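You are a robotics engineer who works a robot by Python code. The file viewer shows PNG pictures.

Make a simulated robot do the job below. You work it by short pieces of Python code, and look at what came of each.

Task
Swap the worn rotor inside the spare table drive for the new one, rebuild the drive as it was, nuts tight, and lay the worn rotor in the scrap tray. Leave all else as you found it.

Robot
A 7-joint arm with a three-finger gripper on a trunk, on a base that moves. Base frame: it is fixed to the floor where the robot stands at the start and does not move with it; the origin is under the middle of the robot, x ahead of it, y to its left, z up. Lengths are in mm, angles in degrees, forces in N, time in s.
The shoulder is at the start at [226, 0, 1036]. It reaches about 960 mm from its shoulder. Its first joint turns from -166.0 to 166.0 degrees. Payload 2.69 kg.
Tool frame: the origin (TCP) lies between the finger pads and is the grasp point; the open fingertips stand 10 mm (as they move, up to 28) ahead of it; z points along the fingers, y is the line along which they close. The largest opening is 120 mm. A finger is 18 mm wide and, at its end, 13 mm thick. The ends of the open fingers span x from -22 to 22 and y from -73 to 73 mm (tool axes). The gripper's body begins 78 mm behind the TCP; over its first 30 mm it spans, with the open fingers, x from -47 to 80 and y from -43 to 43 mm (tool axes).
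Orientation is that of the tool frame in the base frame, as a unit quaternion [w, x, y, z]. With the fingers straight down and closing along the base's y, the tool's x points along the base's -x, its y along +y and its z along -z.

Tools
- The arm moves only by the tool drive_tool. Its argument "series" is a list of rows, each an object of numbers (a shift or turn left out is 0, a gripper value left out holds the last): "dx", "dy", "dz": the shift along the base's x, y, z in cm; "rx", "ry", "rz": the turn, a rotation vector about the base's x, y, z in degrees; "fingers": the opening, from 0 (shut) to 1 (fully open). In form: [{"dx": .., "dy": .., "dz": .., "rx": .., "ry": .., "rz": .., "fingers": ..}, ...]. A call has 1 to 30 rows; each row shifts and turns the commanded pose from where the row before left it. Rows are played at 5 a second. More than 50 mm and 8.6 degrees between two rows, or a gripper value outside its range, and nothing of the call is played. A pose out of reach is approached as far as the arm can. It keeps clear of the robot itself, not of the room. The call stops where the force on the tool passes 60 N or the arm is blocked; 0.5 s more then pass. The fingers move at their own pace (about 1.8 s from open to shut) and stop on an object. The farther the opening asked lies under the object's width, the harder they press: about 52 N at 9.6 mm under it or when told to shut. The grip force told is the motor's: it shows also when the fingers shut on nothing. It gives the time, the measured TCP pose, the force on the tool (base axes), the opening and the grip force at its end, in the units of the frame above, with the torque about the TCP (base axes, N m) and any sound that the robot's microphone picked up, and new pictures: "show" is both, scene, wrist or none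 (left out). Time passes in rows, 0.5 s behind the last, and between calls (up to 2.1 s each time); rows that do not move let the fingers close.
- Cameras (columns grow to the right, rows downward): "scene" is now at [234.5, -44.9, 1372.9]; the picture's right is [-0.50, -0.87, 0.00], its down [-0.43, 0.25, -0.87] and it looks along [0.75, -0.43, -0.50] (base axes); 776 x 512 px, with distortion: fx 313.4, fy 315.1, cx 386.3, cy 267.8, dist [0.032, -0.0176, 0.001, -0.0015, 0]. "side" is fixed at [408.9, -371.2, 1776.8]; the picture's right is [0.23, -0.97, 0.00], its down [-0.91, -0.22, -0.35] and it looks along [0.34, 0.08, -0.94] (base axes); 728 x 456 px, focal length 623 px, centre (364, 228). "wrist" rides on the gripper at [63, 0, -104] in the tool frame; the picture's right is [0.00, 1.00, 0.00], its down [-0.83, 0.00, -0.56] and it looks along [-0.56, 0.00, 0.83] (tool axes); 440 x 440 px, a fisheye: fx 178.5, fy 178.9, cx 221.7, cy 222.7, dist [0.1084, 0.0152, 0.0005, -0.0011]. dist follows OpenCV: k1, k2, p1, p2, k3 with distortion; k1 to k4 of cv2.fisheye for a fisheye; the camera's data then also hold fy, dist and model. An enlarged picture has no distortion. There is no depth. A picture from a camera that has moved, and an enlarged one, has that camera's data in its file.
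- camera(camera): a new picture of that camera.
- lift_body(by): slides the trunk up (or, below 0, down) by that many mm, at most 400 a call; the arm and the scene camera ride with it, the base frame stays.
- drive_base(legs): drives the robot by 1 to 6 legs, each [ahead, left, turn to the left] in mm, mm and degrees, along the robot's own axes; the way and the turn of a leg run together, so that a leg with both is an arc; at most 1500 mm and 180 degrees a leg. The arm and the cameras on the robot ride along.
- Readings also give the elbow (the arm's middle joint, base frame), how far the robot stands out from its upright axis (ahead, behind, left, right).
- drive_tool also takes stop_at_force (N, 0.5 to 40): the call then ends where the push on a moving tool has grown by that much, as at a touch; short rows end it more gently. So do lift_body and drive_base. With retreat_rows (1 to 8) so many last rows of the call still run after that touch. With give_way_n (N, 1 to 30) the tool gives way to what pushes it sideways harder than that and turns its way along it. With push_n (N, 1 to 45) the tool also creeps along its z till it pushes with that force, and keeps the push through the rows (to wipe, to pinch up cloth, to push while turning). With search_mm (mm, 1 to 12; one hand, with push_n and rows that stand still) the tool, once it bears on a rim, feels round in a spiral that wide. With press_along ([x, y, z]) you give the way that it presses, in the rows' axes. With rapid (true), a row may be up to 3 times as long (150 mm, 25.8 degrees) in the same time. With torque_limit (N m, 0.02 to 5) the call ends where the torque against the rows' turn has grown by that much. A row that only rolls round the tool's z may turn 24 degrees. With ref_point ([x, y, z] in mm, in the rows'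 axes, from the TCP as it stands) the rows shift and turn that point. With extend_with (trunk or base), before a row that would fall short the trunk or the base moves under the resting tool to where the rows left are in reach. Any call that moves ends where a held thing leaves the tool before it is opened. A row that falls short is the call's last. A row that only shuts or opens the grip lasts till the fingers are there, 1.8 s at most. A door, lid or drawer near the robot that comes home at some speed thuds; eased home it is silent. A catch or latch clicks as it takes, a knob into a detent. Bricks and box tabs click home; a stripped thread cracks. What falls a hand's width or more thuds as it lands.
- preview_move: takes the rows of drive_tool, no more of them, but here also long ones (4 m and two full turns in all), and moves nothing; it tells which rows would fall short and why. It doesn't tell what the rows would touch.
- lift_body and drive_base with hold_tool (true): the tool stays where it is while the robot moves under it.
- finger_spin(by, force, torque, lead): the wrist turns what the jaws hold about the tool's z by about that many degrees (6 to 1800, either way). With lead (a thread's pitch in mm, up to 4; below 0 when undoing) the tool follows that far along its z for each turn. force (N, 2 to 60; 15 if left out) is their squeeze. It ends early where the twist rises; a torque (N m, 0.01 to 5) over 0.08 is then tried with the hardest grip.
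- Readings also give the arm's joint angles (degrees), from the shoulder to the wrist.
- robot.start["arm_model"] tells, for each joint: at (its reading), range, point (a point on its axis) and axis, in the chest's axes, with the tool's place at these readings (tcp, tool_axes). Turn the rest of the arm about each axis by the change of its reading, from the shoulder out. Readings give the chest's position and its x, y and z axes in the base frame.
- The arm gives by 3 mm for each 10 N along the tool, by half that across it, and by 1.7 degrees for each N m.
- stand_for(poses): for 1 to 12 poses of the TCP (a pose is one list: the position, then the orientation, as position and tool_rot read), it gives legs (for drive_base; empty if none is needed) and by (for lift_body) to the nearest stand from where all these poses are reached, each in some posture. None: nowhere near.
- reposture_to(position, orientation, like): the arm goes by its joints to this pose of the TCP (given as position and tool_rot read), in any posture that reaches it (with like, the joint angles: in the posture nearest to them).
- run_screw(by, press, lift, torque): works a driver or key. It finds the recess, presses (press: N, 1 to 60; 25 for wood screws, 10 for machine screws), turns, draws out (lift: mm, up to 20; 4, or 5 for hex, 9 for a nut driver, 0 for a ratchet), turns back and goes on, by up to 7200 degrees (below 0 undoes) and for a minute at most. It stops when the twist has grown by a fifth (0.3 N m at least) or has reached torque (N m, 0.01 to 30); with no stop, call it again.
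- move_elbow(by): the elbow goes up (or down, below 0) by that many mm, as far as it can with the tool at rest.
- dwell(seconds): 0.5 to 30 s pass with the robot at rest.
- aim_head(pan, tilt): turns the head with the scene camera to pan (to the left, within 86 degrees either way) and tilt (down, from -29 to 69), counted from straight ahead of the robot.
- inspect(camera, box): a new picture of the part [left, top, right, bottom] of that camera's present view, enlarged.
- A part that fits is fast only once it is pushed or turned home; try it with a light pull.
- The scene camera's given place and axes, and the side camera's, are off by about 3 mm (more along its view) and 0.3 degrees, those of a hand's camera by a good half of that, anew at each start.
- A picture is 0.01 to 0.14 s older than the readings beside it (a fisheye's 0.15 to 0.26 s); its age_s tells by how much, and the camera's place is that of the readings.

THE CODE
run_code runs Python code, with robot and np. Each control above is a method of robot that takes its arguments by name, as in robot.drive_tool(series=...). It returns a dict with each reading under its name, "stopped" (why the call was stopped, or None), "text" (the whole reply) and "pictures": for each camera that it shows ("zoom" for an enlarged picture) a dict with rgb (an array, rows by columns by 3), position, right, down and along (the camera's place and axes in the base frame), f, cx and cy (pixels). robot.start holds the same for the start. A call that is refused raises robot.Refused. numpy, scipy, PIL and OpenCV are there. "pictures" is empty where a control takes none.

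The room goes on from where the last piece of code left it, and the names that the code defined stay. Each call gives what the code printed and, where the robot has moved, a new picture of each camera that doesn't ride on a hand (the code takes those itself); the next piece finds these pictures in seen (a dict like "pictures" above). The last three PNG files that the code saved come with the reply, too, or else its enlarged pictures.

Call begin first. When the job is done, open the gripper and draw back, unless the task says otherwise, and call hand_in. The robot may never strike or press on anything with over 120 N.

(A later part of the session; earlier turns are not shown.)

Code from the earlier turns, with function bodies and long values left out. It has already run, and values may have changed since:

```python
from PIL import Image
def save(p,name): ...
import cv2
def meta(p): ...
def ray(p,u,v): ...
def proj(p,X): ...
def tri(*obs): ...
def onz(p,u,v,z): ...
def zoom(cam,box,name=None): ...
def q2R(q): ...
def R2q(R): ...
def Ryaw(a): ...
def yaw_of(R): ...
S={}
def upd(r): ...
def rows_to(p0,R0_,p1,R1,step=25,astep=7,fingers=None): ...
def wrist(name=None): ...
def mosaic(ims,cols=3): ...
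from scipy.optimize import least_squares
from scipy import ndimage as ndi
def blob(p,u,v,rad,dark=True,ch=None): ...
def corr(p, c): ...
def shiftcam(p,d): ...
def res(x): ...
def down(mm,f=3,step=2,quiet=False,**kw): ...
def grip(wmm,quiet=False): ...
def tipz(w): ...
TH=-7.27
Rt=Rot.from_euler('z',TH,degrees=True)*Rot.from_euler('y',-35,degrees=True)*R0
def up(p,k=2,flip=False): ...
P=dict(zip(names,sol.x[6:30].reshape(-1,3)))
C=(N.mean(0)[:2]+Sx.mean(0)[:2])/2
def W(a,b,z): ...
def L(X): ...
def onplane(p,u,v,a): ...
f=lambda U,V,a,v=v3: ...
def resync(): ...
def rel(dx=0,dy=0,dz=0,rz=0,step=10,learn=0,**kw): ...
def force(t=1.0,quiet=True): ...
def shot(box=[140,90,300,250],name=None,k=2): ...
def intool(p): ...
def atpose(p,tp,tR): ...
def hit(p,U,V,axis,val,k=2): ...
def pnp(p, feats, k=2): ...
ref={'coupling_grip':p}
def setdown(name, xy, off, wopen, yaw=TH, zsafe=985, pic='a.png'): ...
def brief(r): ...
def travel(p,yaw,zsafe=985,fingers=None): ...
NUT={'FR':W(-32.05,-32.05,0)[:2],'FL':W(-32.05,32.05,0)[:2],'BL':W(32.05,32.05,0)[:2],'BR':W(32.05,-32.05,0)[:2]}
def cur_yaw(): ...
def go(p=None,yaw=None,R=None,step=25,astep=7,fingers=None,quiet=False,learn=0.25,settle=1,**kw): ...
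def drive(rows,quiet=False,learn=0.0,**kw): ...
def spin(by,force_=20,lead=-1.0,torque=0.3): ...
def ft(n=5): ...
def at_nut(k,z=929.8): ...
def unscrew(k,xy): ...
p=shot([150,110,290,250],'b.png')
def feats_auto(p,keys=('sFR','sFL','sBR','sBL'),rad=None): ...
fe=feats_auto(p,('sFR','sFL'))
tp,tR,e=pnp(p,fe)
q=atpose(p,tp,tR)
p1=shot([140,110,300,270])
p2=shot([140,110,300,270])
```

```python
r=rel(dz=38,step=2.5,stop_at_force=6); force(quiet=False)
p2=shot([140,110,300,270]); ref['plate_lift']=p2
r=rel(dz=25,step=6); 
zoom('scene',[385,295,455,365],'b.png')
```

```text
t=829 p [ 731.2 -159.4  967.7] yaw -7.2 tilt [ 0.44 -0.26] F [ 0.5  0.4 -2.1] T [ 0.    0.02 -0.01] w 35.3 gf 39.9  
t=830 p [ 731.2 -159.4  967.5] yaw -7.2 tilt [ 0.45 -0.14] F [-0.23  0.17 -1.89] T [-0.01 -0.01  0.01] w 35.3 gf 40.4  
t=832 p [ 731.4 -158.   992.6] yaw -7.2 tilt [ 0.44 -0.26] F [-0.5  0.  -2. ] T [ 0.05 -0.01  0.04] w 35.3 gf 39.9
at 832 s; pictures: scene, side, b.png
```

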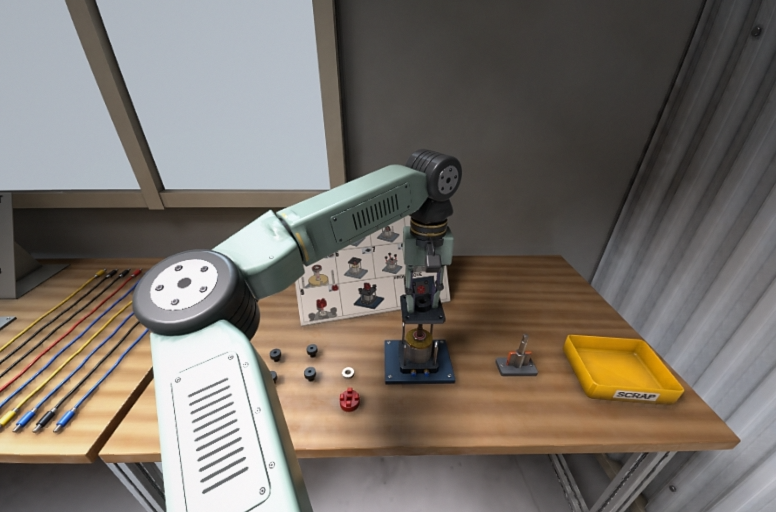

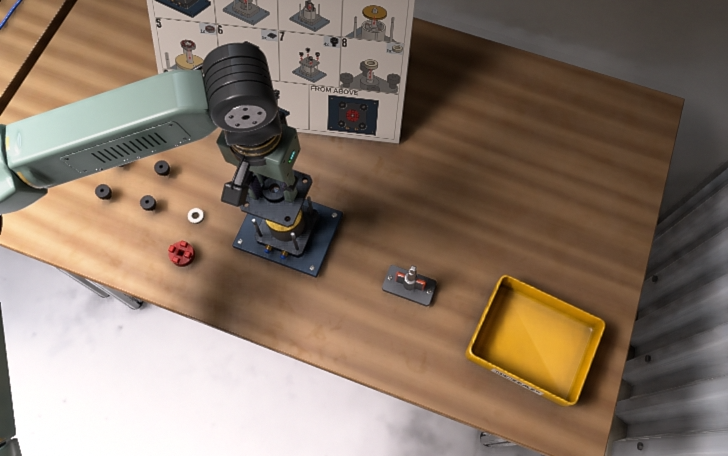

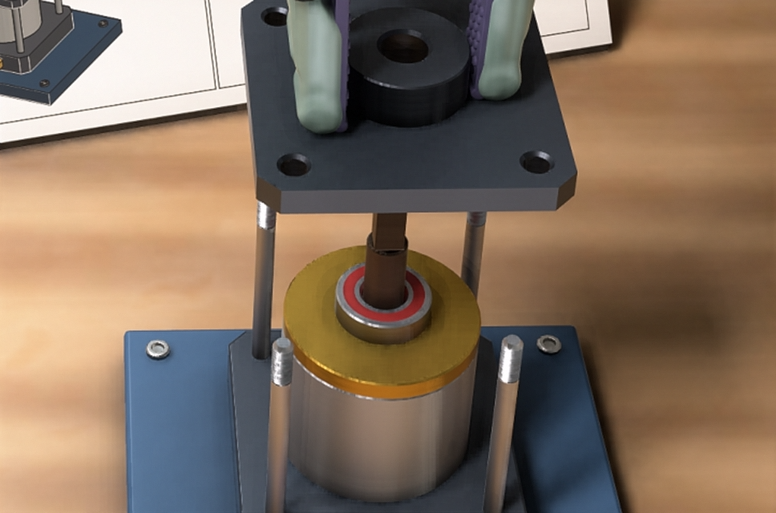

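```python
setdown('plate',(820,-320),39,44,zsafe=995)
travel(W(0,0,955),TH,fingers=60/120)
p=shot([150,110,290,250],'b.png'); ref['bearing_above']=p
```

```text
t=842 p [ 819.8 -320.5  837.4] yaw -7.2 tilt [ 0.22 -0.13] F [-0.4  0.4 -0.8] T [-0.08 -0.03 -0.03] w 35.3 gf 40.1 STOP:stopped in row 14: the force on the tool changed by as much as was ask 
t=842 p [ 819.8 -320.5  837.4] yaw -7.2 tilt [ 0.22 -0.13] F [-0.27  0.21  0.31] T [-0.03 -0.02  0.02] w 35.3 gf 39.9  
t=844 p [ 819.8 -320.5  837.4] yaw -7.7 tilt [ 0.11 -0.12] F [-0.07 -0.34 -0.12] T [ 0.05  0.02 -0.02] w 43.6 gf 0.1  
t=852 p [ 731.6 -157.4  956.2] yaw -7.3 tilt [0.01 0.23] F [ 0.9 -0.1  1. ] T [ 0.02  0.   -0.01] w 59.8 gf 0.0
at 852 s; pictures: scene, side, a.png, b.png
```

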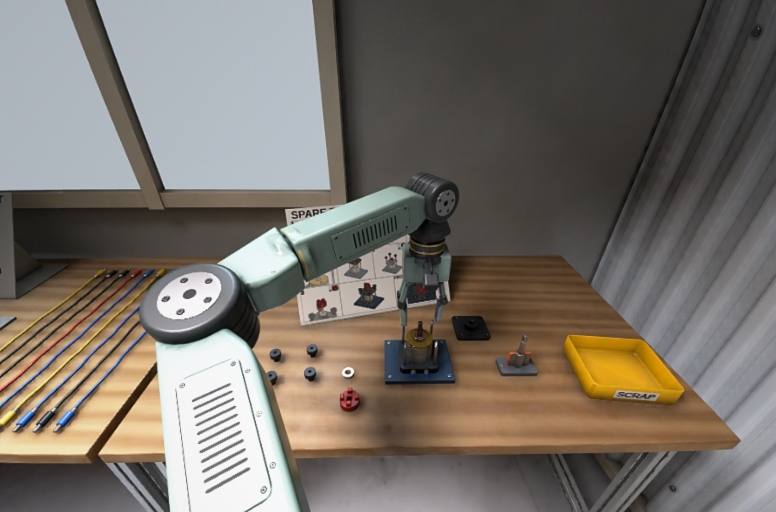

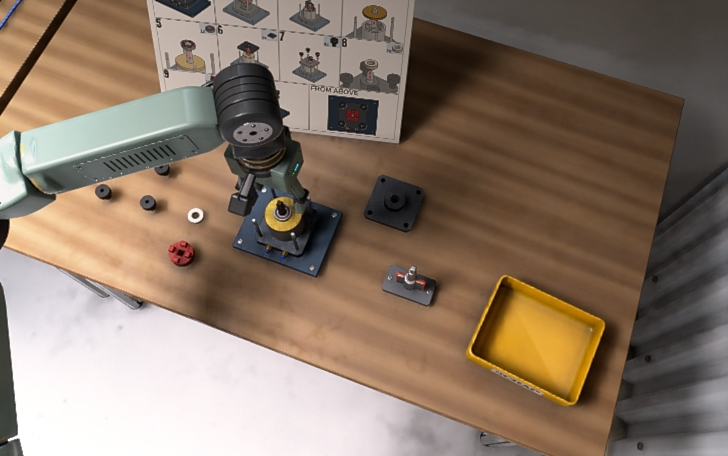

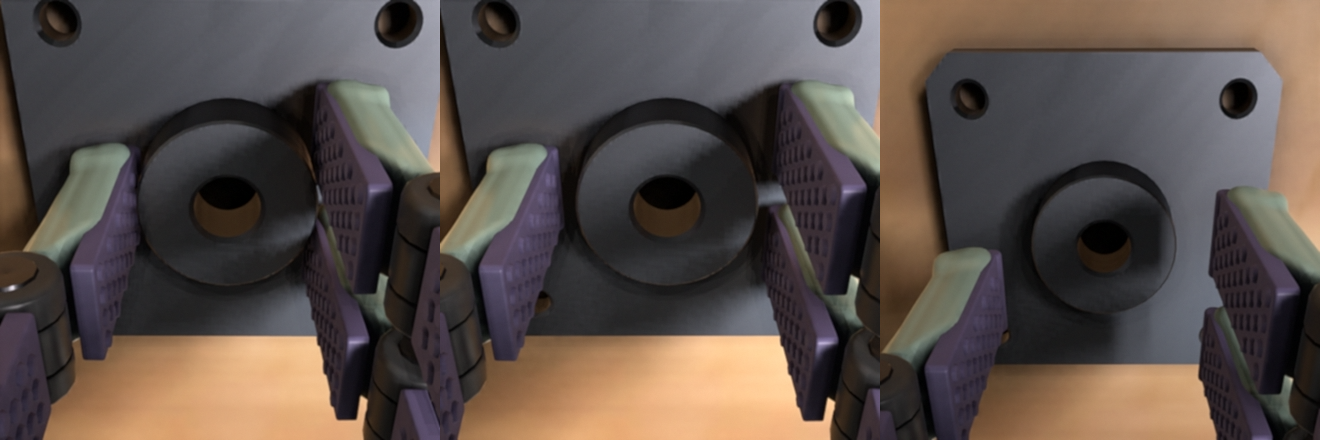

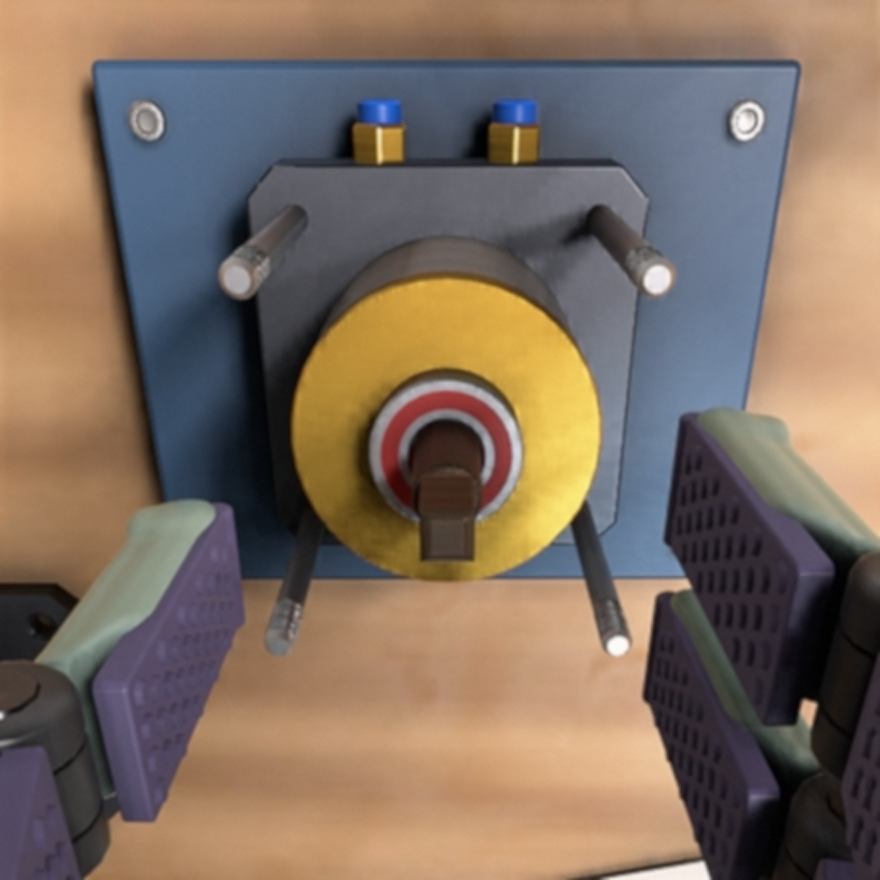

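```python
for k in NUT: P['t'+k]=np.array([*NUT[k],897.1])
fe=feats_auto(p,('sFR','sFL'))+[(P['tFR'],237,279),(P['tFL'],657,279),(P['tBL'],617,644),(P['tBR'],277,643)]
tp,tR,e=pnp(p,fe); print(L(tp),e,L(p['tp']),L(p['cp']))
q=atpose(p,tp,tR)
def circ(q,pts,z=None,r=None,c=None,k=2,x0=None):
    rays=[ray(q,(U-(k-1)/2)/k,(V-(k-1)/2)/k) for U,V in pts]
    def un(x):
        x=list(x); cc=np.array(c) if c is not None else np.array([x.pop(0),x.pop(0)])
        zz=z if z is not None else x.pop(0); rr=r if r is not None else x.pop(0)
        return cc,zz,rr
    def rs(x):
        cc,zz,rr=un(x)
        return [np.linalg.norm((o+d*(zz-o[2])/d[2])[:2]-cc)-rr for o,d in rays]
    z0=z if z is not None else (x0 or 880)
    c0=np.mean([(o+d*(z0-o[2])/d[2])[:2] for o,d in rays],0)
    x=([] if c is not None else list(c0))+([] if z is not None else [z0])+([] if r is not None else [15])
    s=least_squares(rs,x); return (*un(s.x),float(np.sqrt((s.fun**2).mean())))
print('disc',circ(q,[(445,274),(293,430),(599,430),(446,581),(330,322),(562,322)],c=C))
print('bearing',circ(q,[(446,378),(369,455),(523,455),(395,511),(498,511)],c=C))
print('shaft top',[L(hit(q,U,V,2,920)) for U,V in [(421,559),(474,559),(420,517),(475,517)]])
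grip(36,True)
go(W(0,0,912),yaw=TH,step=5,learn=0.2)
r=down(12,f=3,step=0.7); print('disc top',S['p'][2]-28.3)
rel(dz=1.6,quiet=True)
p=shot([165,150,275,260],'a.png')
```

```text
[  0.46   0.29 955.45] 0.30946905095910276 [ -0.12   1.31 955.9 ] [ -0.06   0.32 955.3 ]
disc (array([ 731.66, -158.71]), np.float64(875.2474831603173), np.float64(29.24765635611639), 0.3149171311696466)
bearing (array([ 731.66, -158.71]), np.float64(885.237796596287), np.float64(14.00979898642615), 0.1522997620331975)
shaft top [array([  4.08,  -4.05, 920.  ]), array([  4.09,   4.12, 920.  ]), array([ -2.77,  -4.09, 920.  ]), array([ -2.76,   4.17, 920.  ])]
t=856 p [ 732.4 -159.   911.7] yaw -7.5 tilt [0.01 0.11] F [ 0.3 -0.6  0.1] T [ 0.05  0.03 -0.01] w 35.4 gf 0.1  
t=859 p [ 731.3 -157.5  906.2] yaw -7.5 tilt [0.01 0.11] F [-0.1 -0.2  0.6] T [ 0.01 -0.05 -0.03] w 35.4 gf 0.0 STOP:stopped in row 14: the force on the tool changed by as much as was ask 
disc top 877.9000000000001
at 860 s; pictures: scene, side, a.png
```

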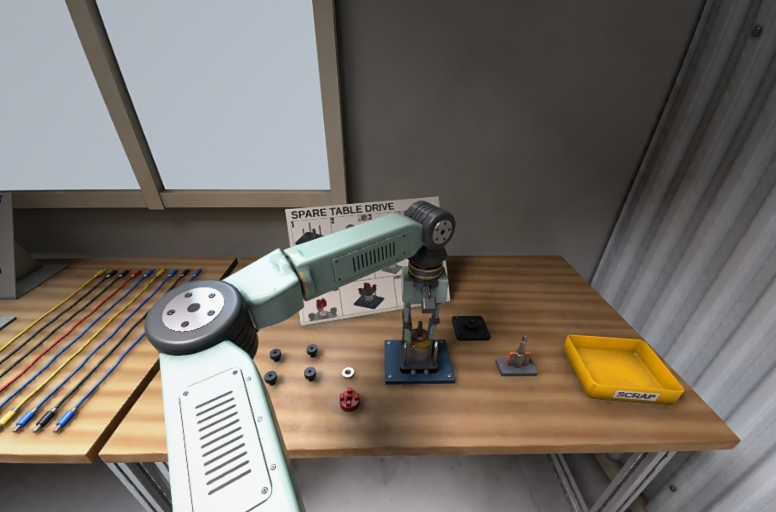

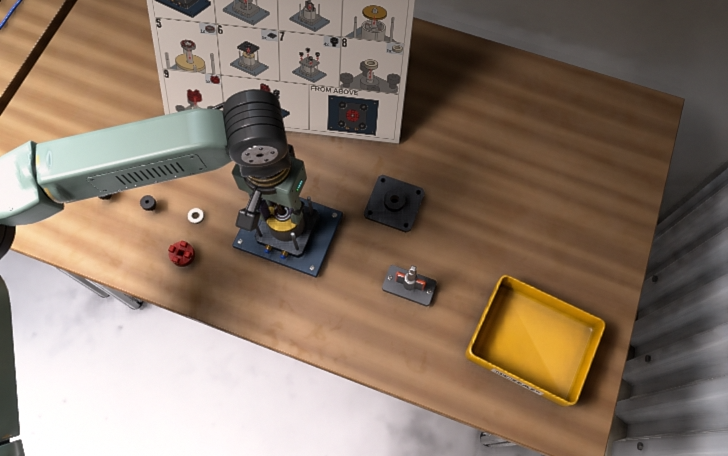

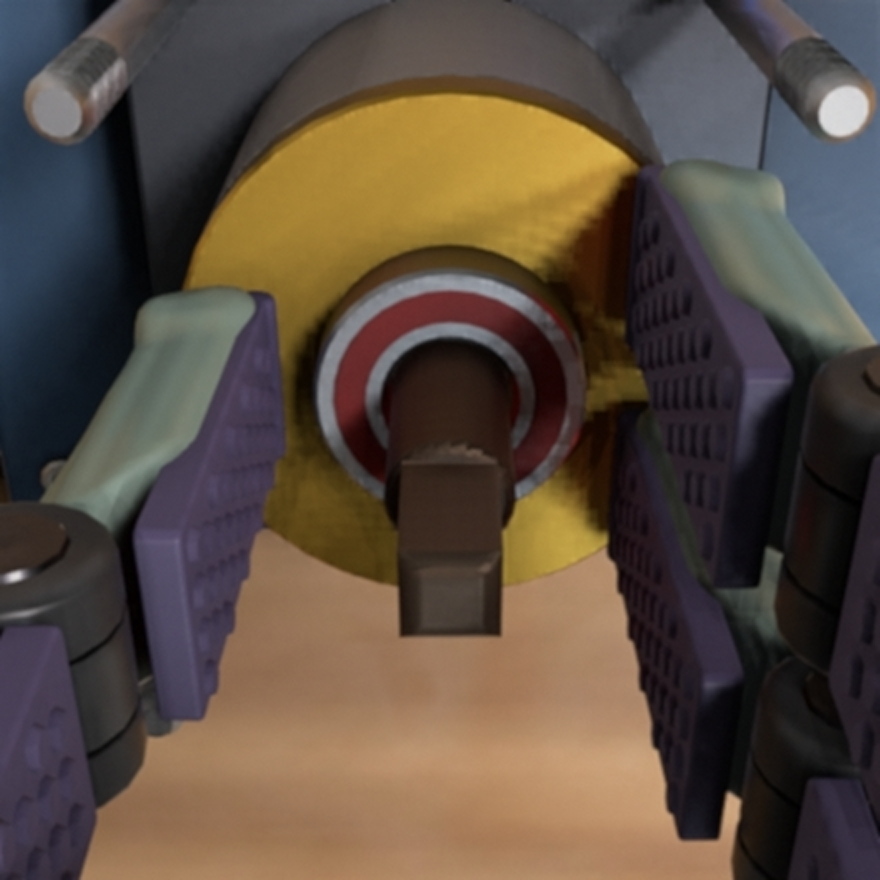

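```python
rel(dy=-0.4,quiet=True)
grip(29,True);grip(23)
p1=shot([165,150,275,260]); ref['bearing_grip']=p1
for i in range(4):
    r=rel(dz=12,step=1.5,stop_at_force=5,quiet=True); force(0.6,quiet=False)
    if r['stopped']: break
p2=shot([165,150,275,260]); ref['bearing_lift']=p2
Image.fromarray(mosaic([up(p1),up(p2)],2)).save('a.png')
zoom('scene',[385,295,455,365],'b.png')
```

```text
t=863 p [ 733.5 -157.8  907. ] yaw -7.5 tilt [0.01 0.11] F [ 0.14 -0.12 -0.14] T [0.02 0.03 0.03] w 27.0 gf 20.3  
t=866 p [ 732.6 -157.7  918.8] yaw -7.5 tilt [0.01 0.11] F [-0.02 -0.03 -0.44] T [0.02 0.03 0.  ] w 27.0 gf 19.8  
t=869 p [ 732.6 -159.7  931.2] yaw -7.5 tilt [0.01 0.11] F [ 0.15  0.05 -0.2 ] T [-0.01  0.03 -0.02] w 27.0 gf 19.8  
t=871 p [ 733.7 -157.9  943. ] yaw -7.5 tilt [0.01 0.11] F [ 0.14  0.22 -0.25] T [ 0.03 -0.01  0.  ] w 27.0 gf 20.2  
t=874 p [ 731.7 -158.   955. ] yaw -7.5 tilt [0.01 0.11] F [-0.46 -0.04 -0.3 ] T [0.   0.02 0.01] w 27.0 gf 20.2
at 874 s; pictures: scene, side, a.png, b.png
```

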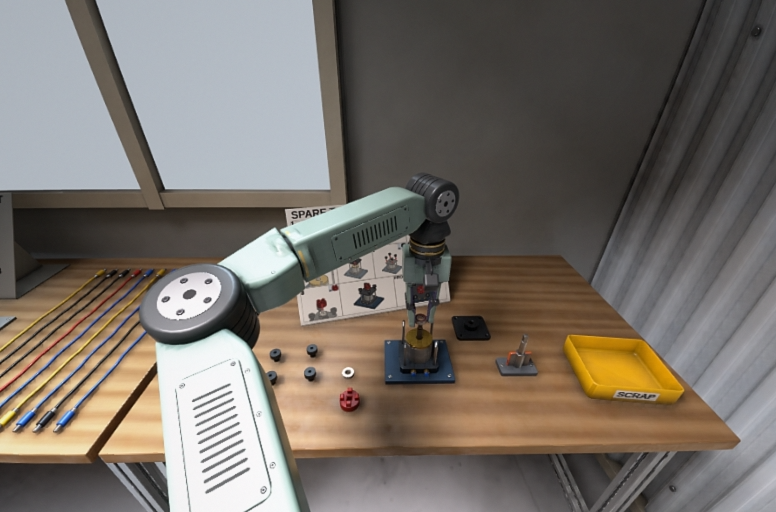

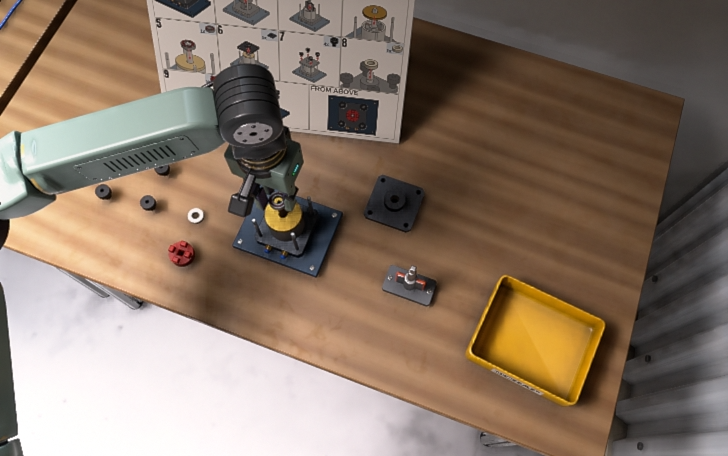

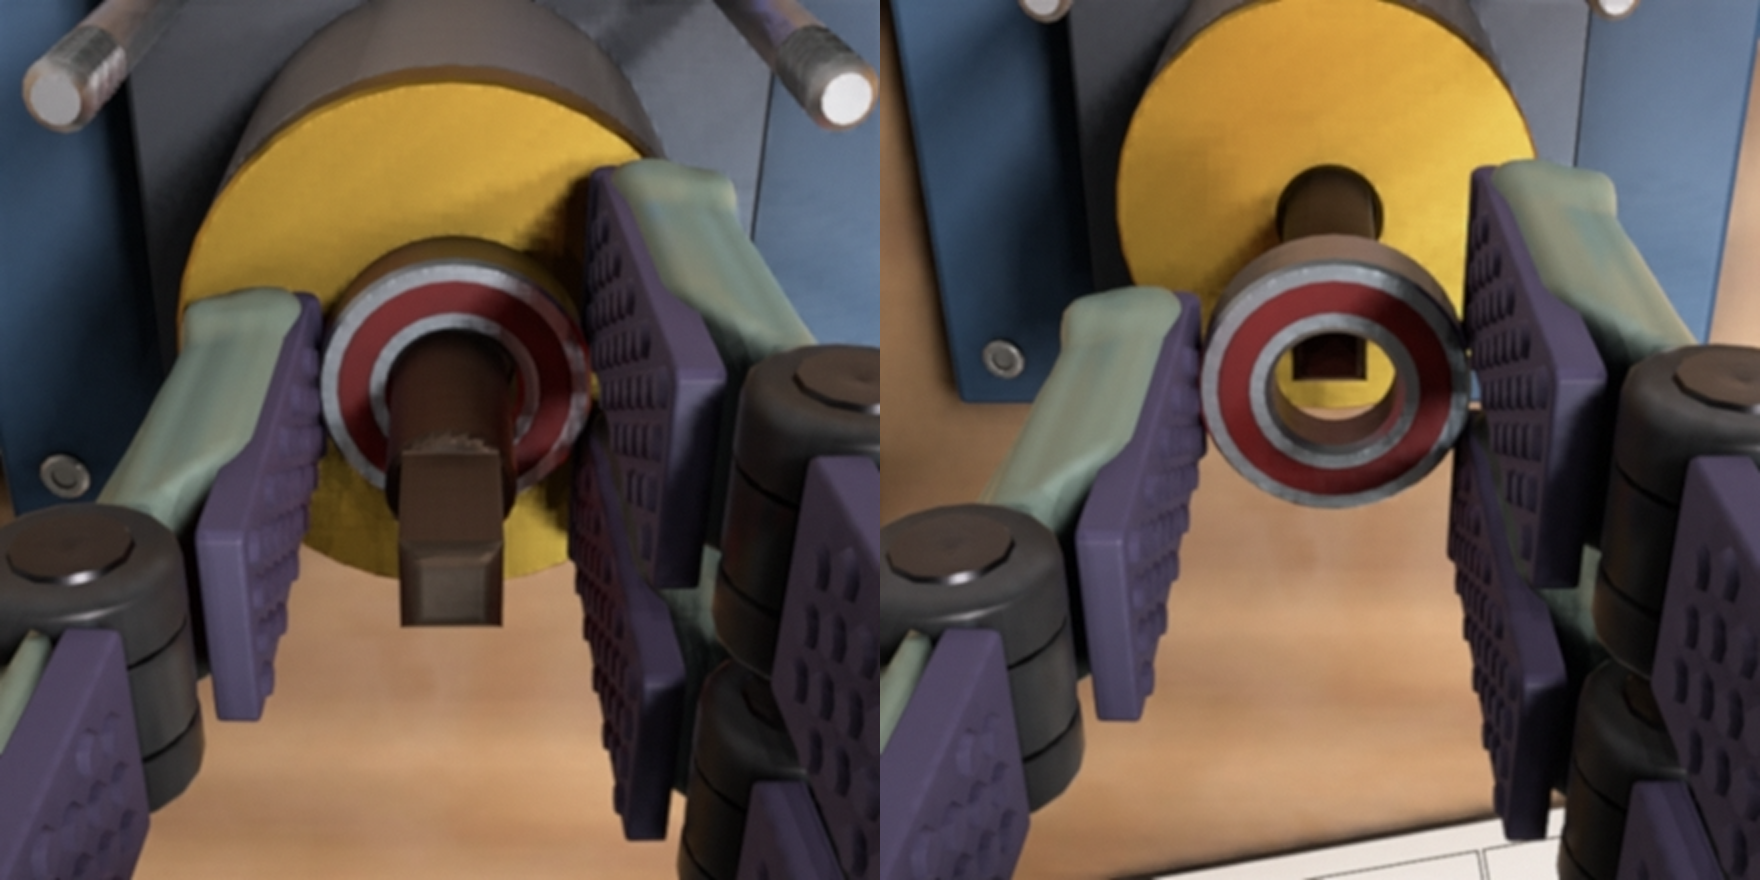

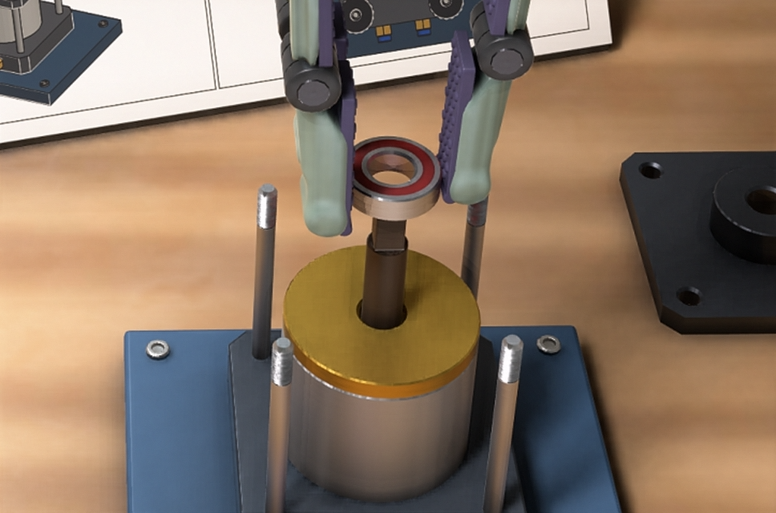

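```python
setdown('bearing',(790,0),30,35)
go([790,0,990],step=20,quiet=True,fingers=1)
go([630,-146,990],yaw=TH,quiet=True)
go([630,-146,950],R=Rt,quiet=True)
r=go([635,-146,890],R=Rt,step=12)
vD=shot([150,135,295,280]); vD2=shot([182,195,262,275])
Image.fromarray(mosaic([up(vD),up(vD2)],2)).save('b.png')
```

```text
t=884 p [791.9   0.3 828.9] yaw -7.5 tilt [-0.12 -0.11] F [0.  0.6 0.9] T [0.04 0.02 0.03] w 27.0 gf 20.0 STOP:stopped in row 12: the force on the tool changed by as much as was ask 
t=884 p [791.9   0.3 828.9] yaw -7.5 tilt [-0.12 -0.11] F [ 0.22 -0.24  0.2 ] T [ 0.02 -0.04  0.02] w 27.0 gf 20.1  
t=886 p [792.    0.3 828.9] yaw -7.5 tilt [-0.12 -0.11] F [-0.41 -0.14 -0.09] T [ 0.   -0.01  0.  ] w 35.6 gf 0.6  
t=896 p [ 634.3 -144.4  891.3] yaw -7.5 tilt [32.58 -4.2 ] F [ 0.4 -0.5 -1. ] T [ 0.02 -0.01  0.01] w 119.6 gf 0.1
at 897 s; pictures: scene, side, a.png, b.png
```

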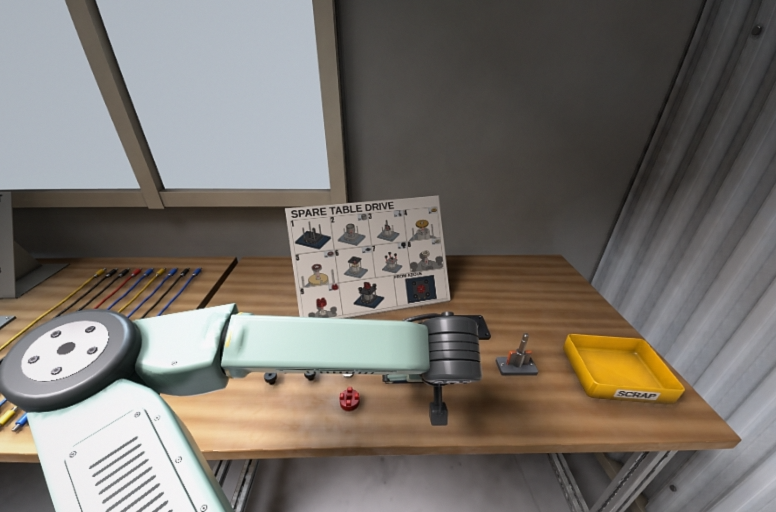

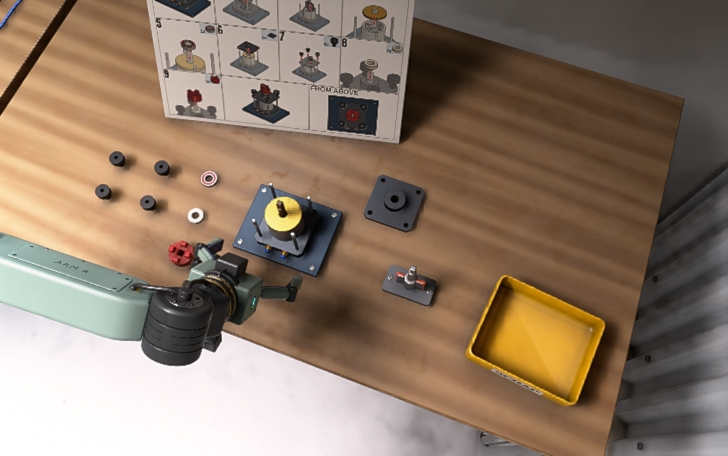

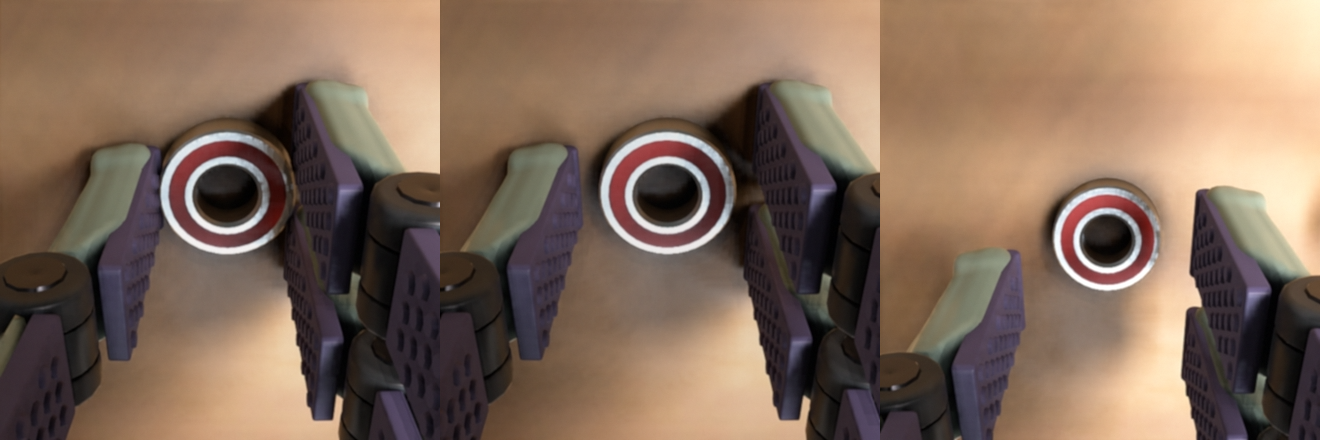

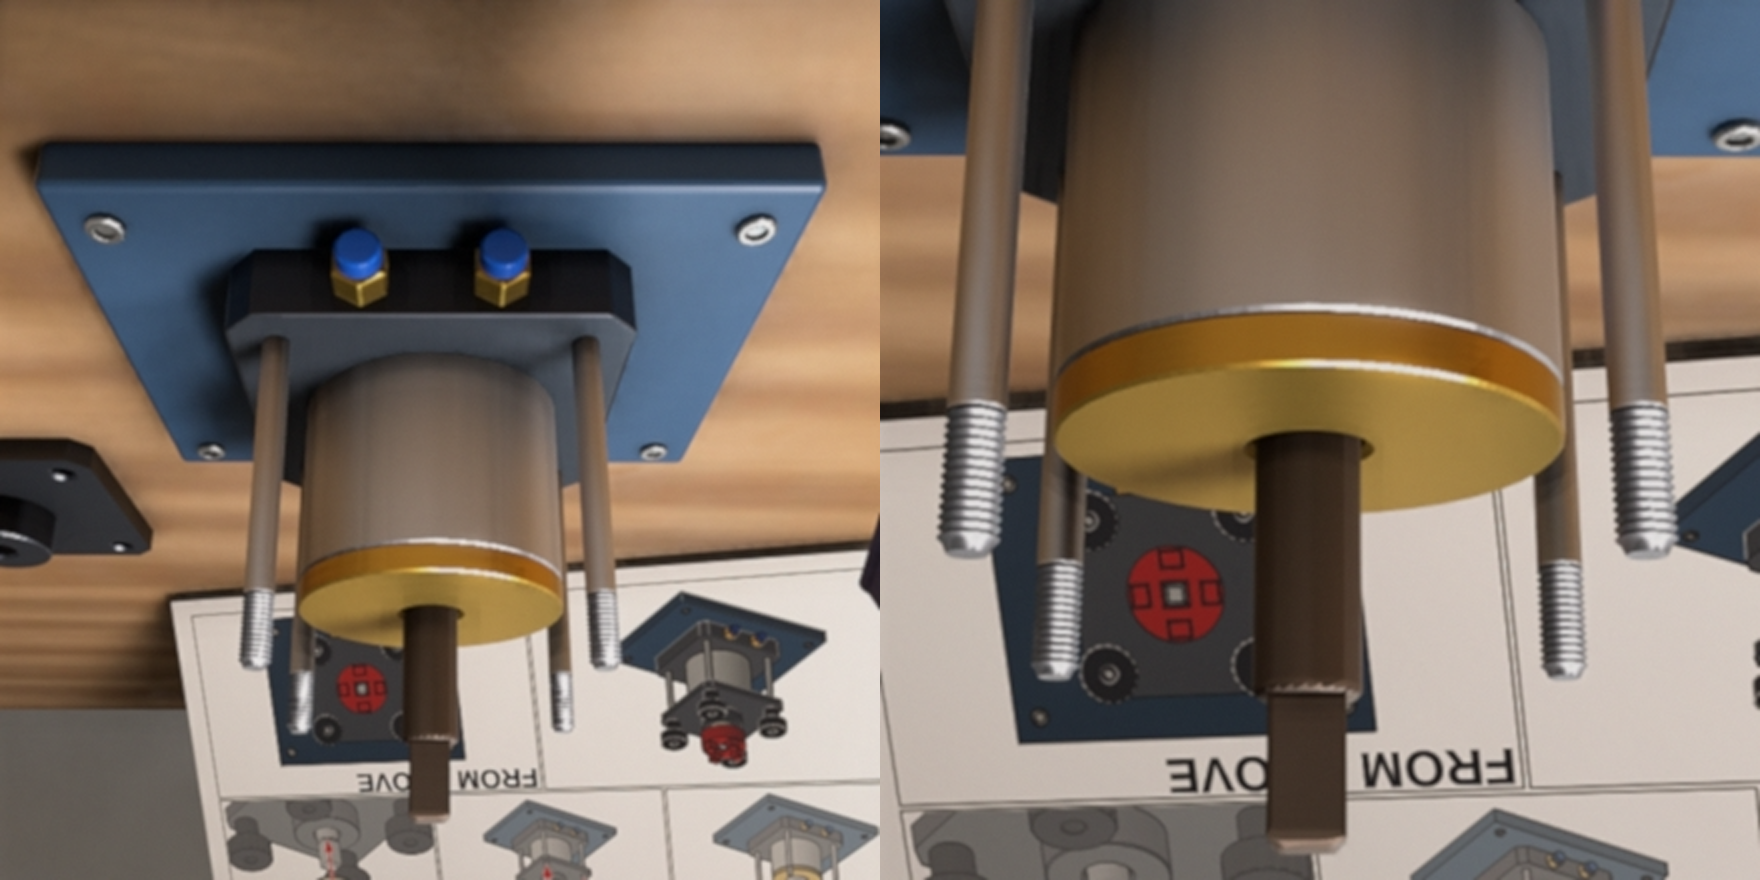

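```python
fe=[(P['sFR'],104,229),(P['sFL'],756,230),(P['sBR'],210,452),(P['sBL'],653,452)]
tp,tR,e=pnp(vD,fe); print(tp-vD['tp'],e)
q=atpose(vD2,tp,tR)
f=lambda U,V,a,v=q: onplane(v,(U-880-.5)/2,(V-.5)/2,a)
print('disc top',circ(q,[(U-880,V) for U,V in [(1310,365),(1056,440),(1564,440),(1400,510),(1200,507),(1180,377),(1440,375)]],c=C))
print('disc front bottom',f(1310,311,-29.3),'sleeve edge',f(1310,302,-30),'disc top',f(1310,364,-29))
print('sleeve sides',f(1058,340,-4),f(1559,340,-4))
print('stud top',f(970,549,-32),f(1645,549,-32),'thread start',f(975,402,-35))
print('shaft',f(1255,600,0),f(1360,600,0),'round end',f(1308,683,-6),'top',f(1308,848,0),'square',f(1268,780,-4),f(1346,780,-4))
```

```text
[-1.17 -0.86 -1.  ] 0.19511061008394248
disc top (array([ 731.66, -158.71]), np.float64(877.632042058332), np.float64(28.73293093158432), 0.29321436055239086)
disc front bottom [-29.3    0.37 872.04] sleeve edge [-30.     0.37 871.34] disc top [-29.     0.38 877.59]
sleeve sides [ -4.   -28.54 865.84] [ -4.    28.73 865.85]
stud top [-32.   -31.77 897.2 ] [-32.    32.11 897.21] thread start [-35.   -31.68 883.56]
shaft [ -0.    -5.8  895.03] [ -0.     5.82 895.04] round end [ -6.     0.11 905.24] top [ -0.     0.11 921.54] square [ -4.    -4.08 915.03] [ -4.     4.11 915.03]
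at 897 s; pictures: none, as the robot has not moved
```

```python
def locate(box=[140,110,300,270],keys=('sFR','sFL','tFR','tFL'),name=None):
    p=shot(box,name)
    q=atpose(p,p['tp'],p['tR']); fe=[]
    for k in keys:
        u,v=proj(q,P[k])[0]; sc=p['f']/((P[k]-q['position'])@q['along'])
        if k[0]=='s':
            rr=5.5*sc+4
            if rr<u<440-rr and rr<v<440-rr:
                uu,vv=blob(p,u,v,rr,dark=False,ch=0); fe.append((P[k],2*uu+.5,2*vv+.5))
        else:
            # flat stud tip: best match of a projected circle edge
            g=cv2.GaussianBlur(p['rgb'].astype(np.float32),(0,0),0.6)
            a=np.linspace(0,2*np.pi,32,endpoint=False); ring=lambda r_: proj(q,P[k]+np.stack([r_*np.cos(a),r_*np.sin(a),0*a],1))
            r1,r2=ring(1.55),ring(2.35); best=(-1,0,0)
            for du in np.arange(-1.8*sc,1.8*sc,0.4):
                for dv in np.arange(-1.8*sc,1.8*sc,0.4):
                    s1=ndi.map_coordinates(g[...,2],[r1[:,1]+dv,r1[:,0]+du],order=1); s2=ndi.map_coordinates(g[...,2],[r2[:,1]+dv,r2[:,0]+du],order=1)
                    sc_=np.sqrt(np.clip(s1-s2,0,None)).mean()-0.03*s1.std()
                    if sc_>best[0]: best=(sc_,du,dv)
            if 8<u<432 and 8<v<432: fe.append((P[k],2*(u+best[1])+.5,2*(v+best[2])+.5))
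    tp,tR,e=pnp(p,fe); p['fp']=tp; p['fR']=tR; p['fe']=fe
    print('seen',L(tp),'err %.2f'%e,'read',L(p['tp']),'cmd',L(p['cp']),[(round(f_[1]),round(f_[2])) for f_ in fe])
    return p
go([630,-146,980],R=Rt,quiet=True)
go([660,-150,990],yaw=TH,quiet=True)
travel(W(0,0,950),TH,fingers=66/120)
go(W(0,0,915),yaw=TH,step=5)
go(W(0,0,900.5),step=2,stop_at_force=3,learn=0)
p=locate(name='a.png')
zoom('scene',[385,305,455,375],'b.png')
```

```text
t=902 p [ 730.4 -158.9  950. ] yaw -7.1 tilt [ 0.34 -0.02] F [ 0.1  0.8 -0.5] T [ 0.02  0.02 -0.01] w 66.0 gf 0.2  
t=904 p [ 731.5 -159.2  914.3] yaw -7.1 tilt [ 0.34 -0.02] F [ 0.8 -0.2 -0.3] T [0.01 0.   0.01] w 66.0 gf 0.2  
t=906 p [ 730.1 -158.5  900.9] yaw -7.1 tilt [ 0.34 -0.02] F [-0.3  0.   0. ] T [-0.01 -0.02 -0.02] w 66.0 gf 0.1  
seen [ -0.68  -0.82 899.8 ] err 0.16 read [ -1.56  -0.09 900.8 ] cmd [  0.   -0.  900.5] [(123, 130), (787, 135), (195, 344), (717, 347)]
at 907 s; pictures: scene, side, a.png, b.png
```

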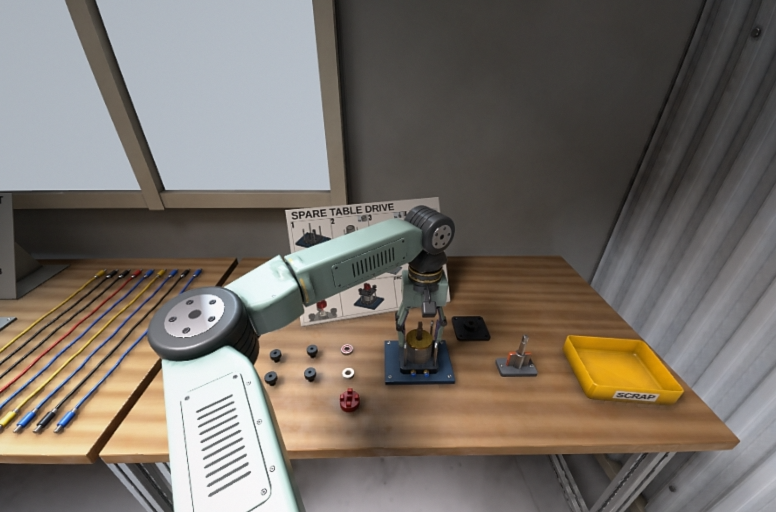

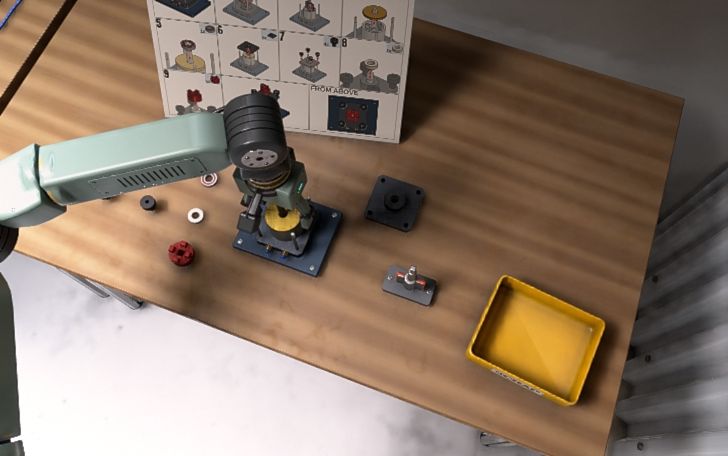

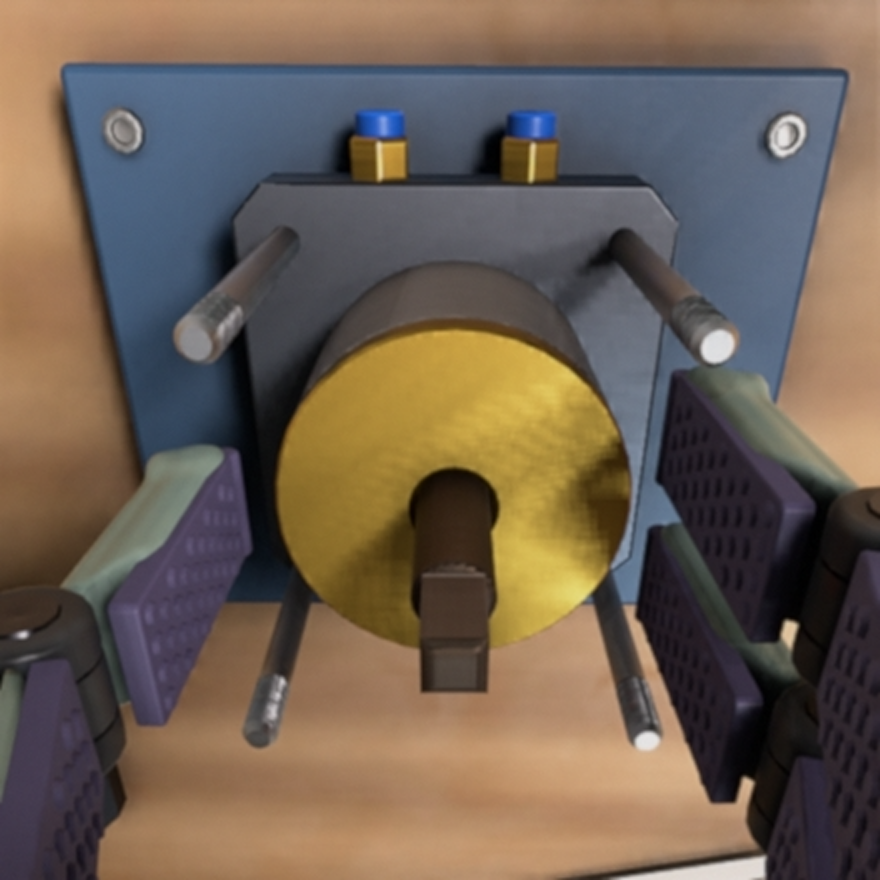

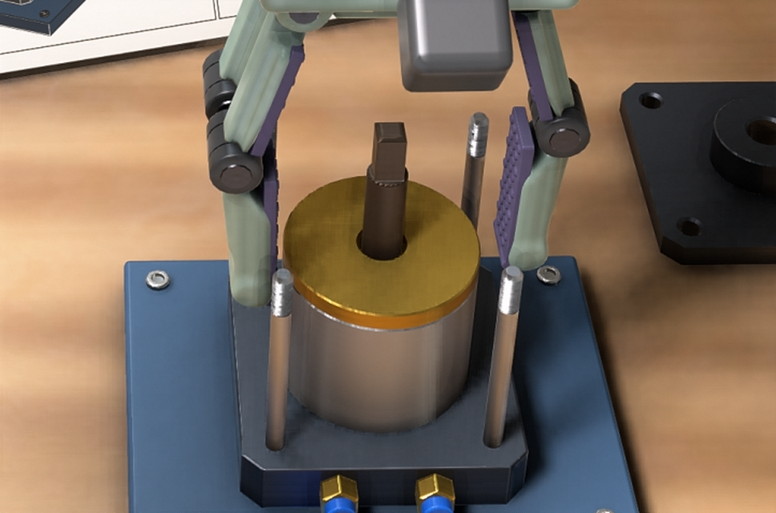

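```python
rel(dx=0.6,dy=0.6,dz=0.7,quiet=True)
grip(59,True);grip(52)
p1=locate(); ref['disc_grip']=p1
r=rel(dz=6,step=1,stop_at_force=5); force(quiet=False)
p2=locate()
Image.fromarray(mosaic([up(p1),up(p2)],2)).save('a.png')
zoom('scene',[385,305,455,375],'b.png')
```

```text
t=910 p [ 730.9 -158.3  901.2] yaw -7.1 tilt [0. 0.] F [ 0.07 -0.07  0.09] T [0.   0.03 0.02] w 57.0 gf 22.4  
seen [ -0.1   -0.43 900.12] err 0.20 read [ -0.8    0.31 901.2 ] cmd [  0.52   0.67 901.2 ] [(122, 129), (785, 134), (192, 338), (713, 341)]
t=912 p [ 733.2 -158.   906.1] yaw -7.1 tilt [0. 0.] F [ 0.5 -0.3 -0.9] T [ 0.01  0.   -0.02] w 57.0 gf 23.8  
t=913 p [ 733.2 -158.   906.1] yaw -7.1 tilt [0. 0.] F [-0.11 -0.23 -1.11] T [-0.01  0.04  0.01] w 57.0 gf 23.5  
seen [  0.06  -0.64 905.58] err 0.21 read [  1.44   0.9  906.1 ] cmd [  0.52   0.67 907.2 ] [(131, 127), (776, 132), (204, 326), (704, 328)]
at 914 s; pictures: scene, side, a.png, b.png
```

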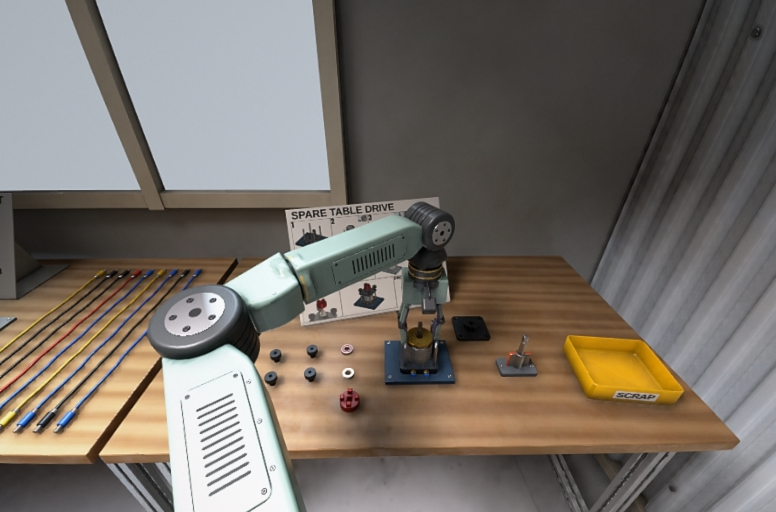

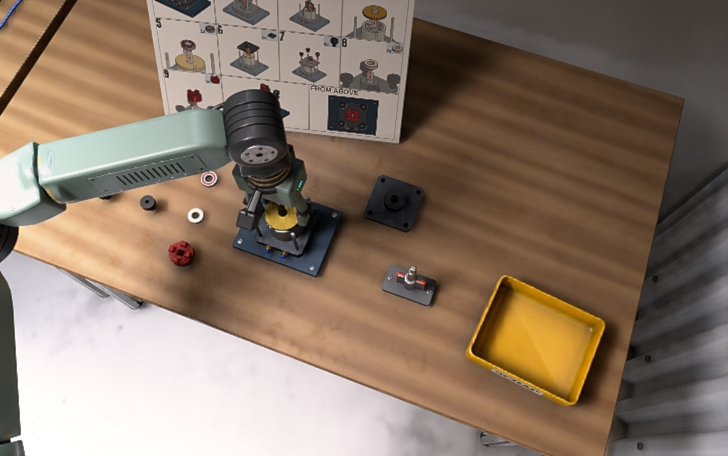

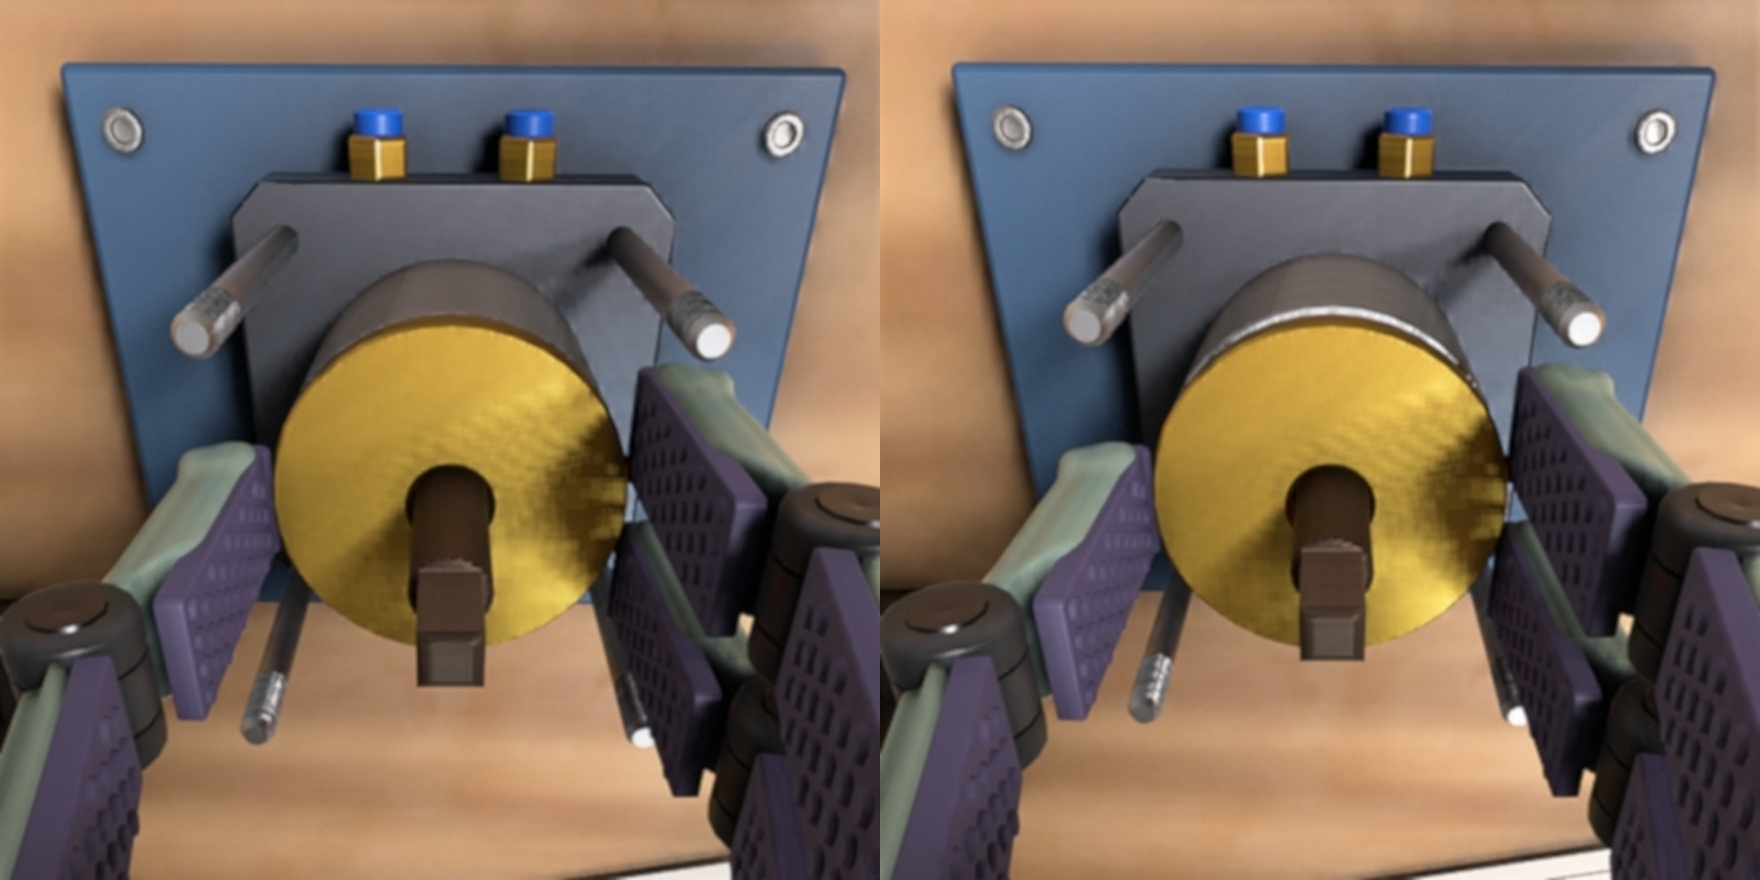

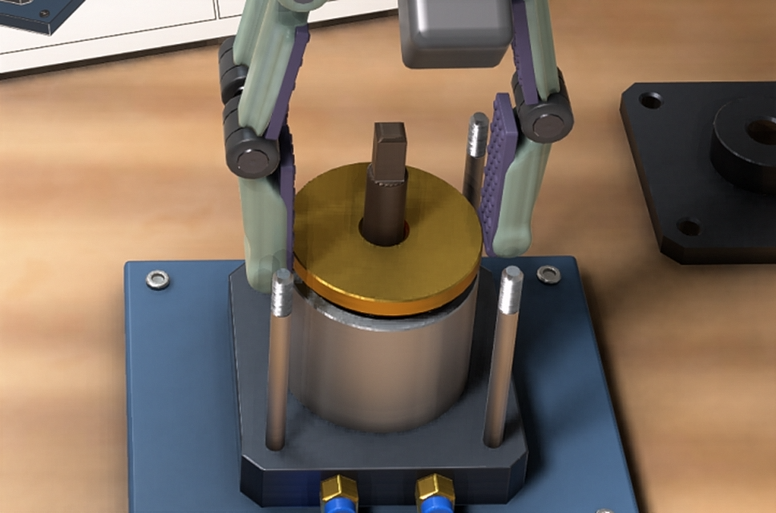

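```python
r=rel(dz=52,step=2.5,stop_at_force=4); force(quiet=False)
p2=locate(); ref['disc_lift']=p2
if not r['stopped']:
    setdown('disc',(810,-450),28.6,67)
    travel(W(0,0,960),TH,fingers=60/120)
    p=locate(name='b.png'); ref['open']=p
    zoom('side',[245,180,325,260],'c.png')
```

```text
t=918 p [ 732.3 -159.   959.3] yaw -7.1 tilt [0.01 0.11] F [ 0.2  0.  -1.5] T [-0.01 -0.03 -0.03] w 57.0 gf 22.5  
t=919 p [ 732.5 -159.1  959.7] yaw -7.1 tilt [0.01 0.11] F [ 0.05 -0.13 -1.18] T [-0.04 -0.04 -0.01] w 57.0 gf 23.0  
seen [  0.21  -0.1  959.38] err 0.24 read [  0.89  -0.28 959.7 ] cmd [  0.52   0.67 959.2 ] [(196, 113), (706, 117), (272, 249), (627, 251)]
t=930 p [ 802.8 -424.4  829.7] yaw -7.1 tilt [0. 0.] F [0.2 0.5 0.7] T [-0.01  0.03  0.01] w 57.0 gf 23.3 STOP:stopped in row 9: the force on the tool changed by as much as was aske 
t=930 p [ 802.8 -424.4  829.7] yaw -7.1 tilt [0. 0.] F [-0.14  0.23  0.15] T [-0.01  0.01  0.03] w 57.0 gf 23.2  
t=932 p [ 802.8 -424.4  829.7] yaw -7.1 tilt [0. 0.] F [0.44 0.08 0.12] T [0.01 0.   0.  ] w 66.4 gf 0.2  
t=939 p [ 731.6 -183.5  912.3] yaw -8.9 tilt [ 1.18 -1.13] F [-4.2  0.  -0.2] T [-0.08 -0.18  0.13] w 59.2 gf 1.9 STOP:stopped in row 15: the force on the tool passed its limit at 62 N (the {'stops so far': '1, the hardest at 62 N'}
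t=940 p [ 732.1 -159.9  961.2] yaw -9.1 tilt [ 0.83 -1.1 ] F [ 0.5  0.2 -1.9] T [-0.05 -0.01  0.03] w 55.5 gf 1.3  {'stops so far': '1, the hardest at 62 N'}
seen [  0.06  -2.8  959.94] err 0.10 read [  0.73  -1.41 960.4 ] cmd [  0.15  -0.28 960.3 ] [(210, 112), (725, 96), (288, 249), (644, 239)]
at 941 s; hardest force stop 62 N; pictures: scene, side, a.png, b.png, c.png
```

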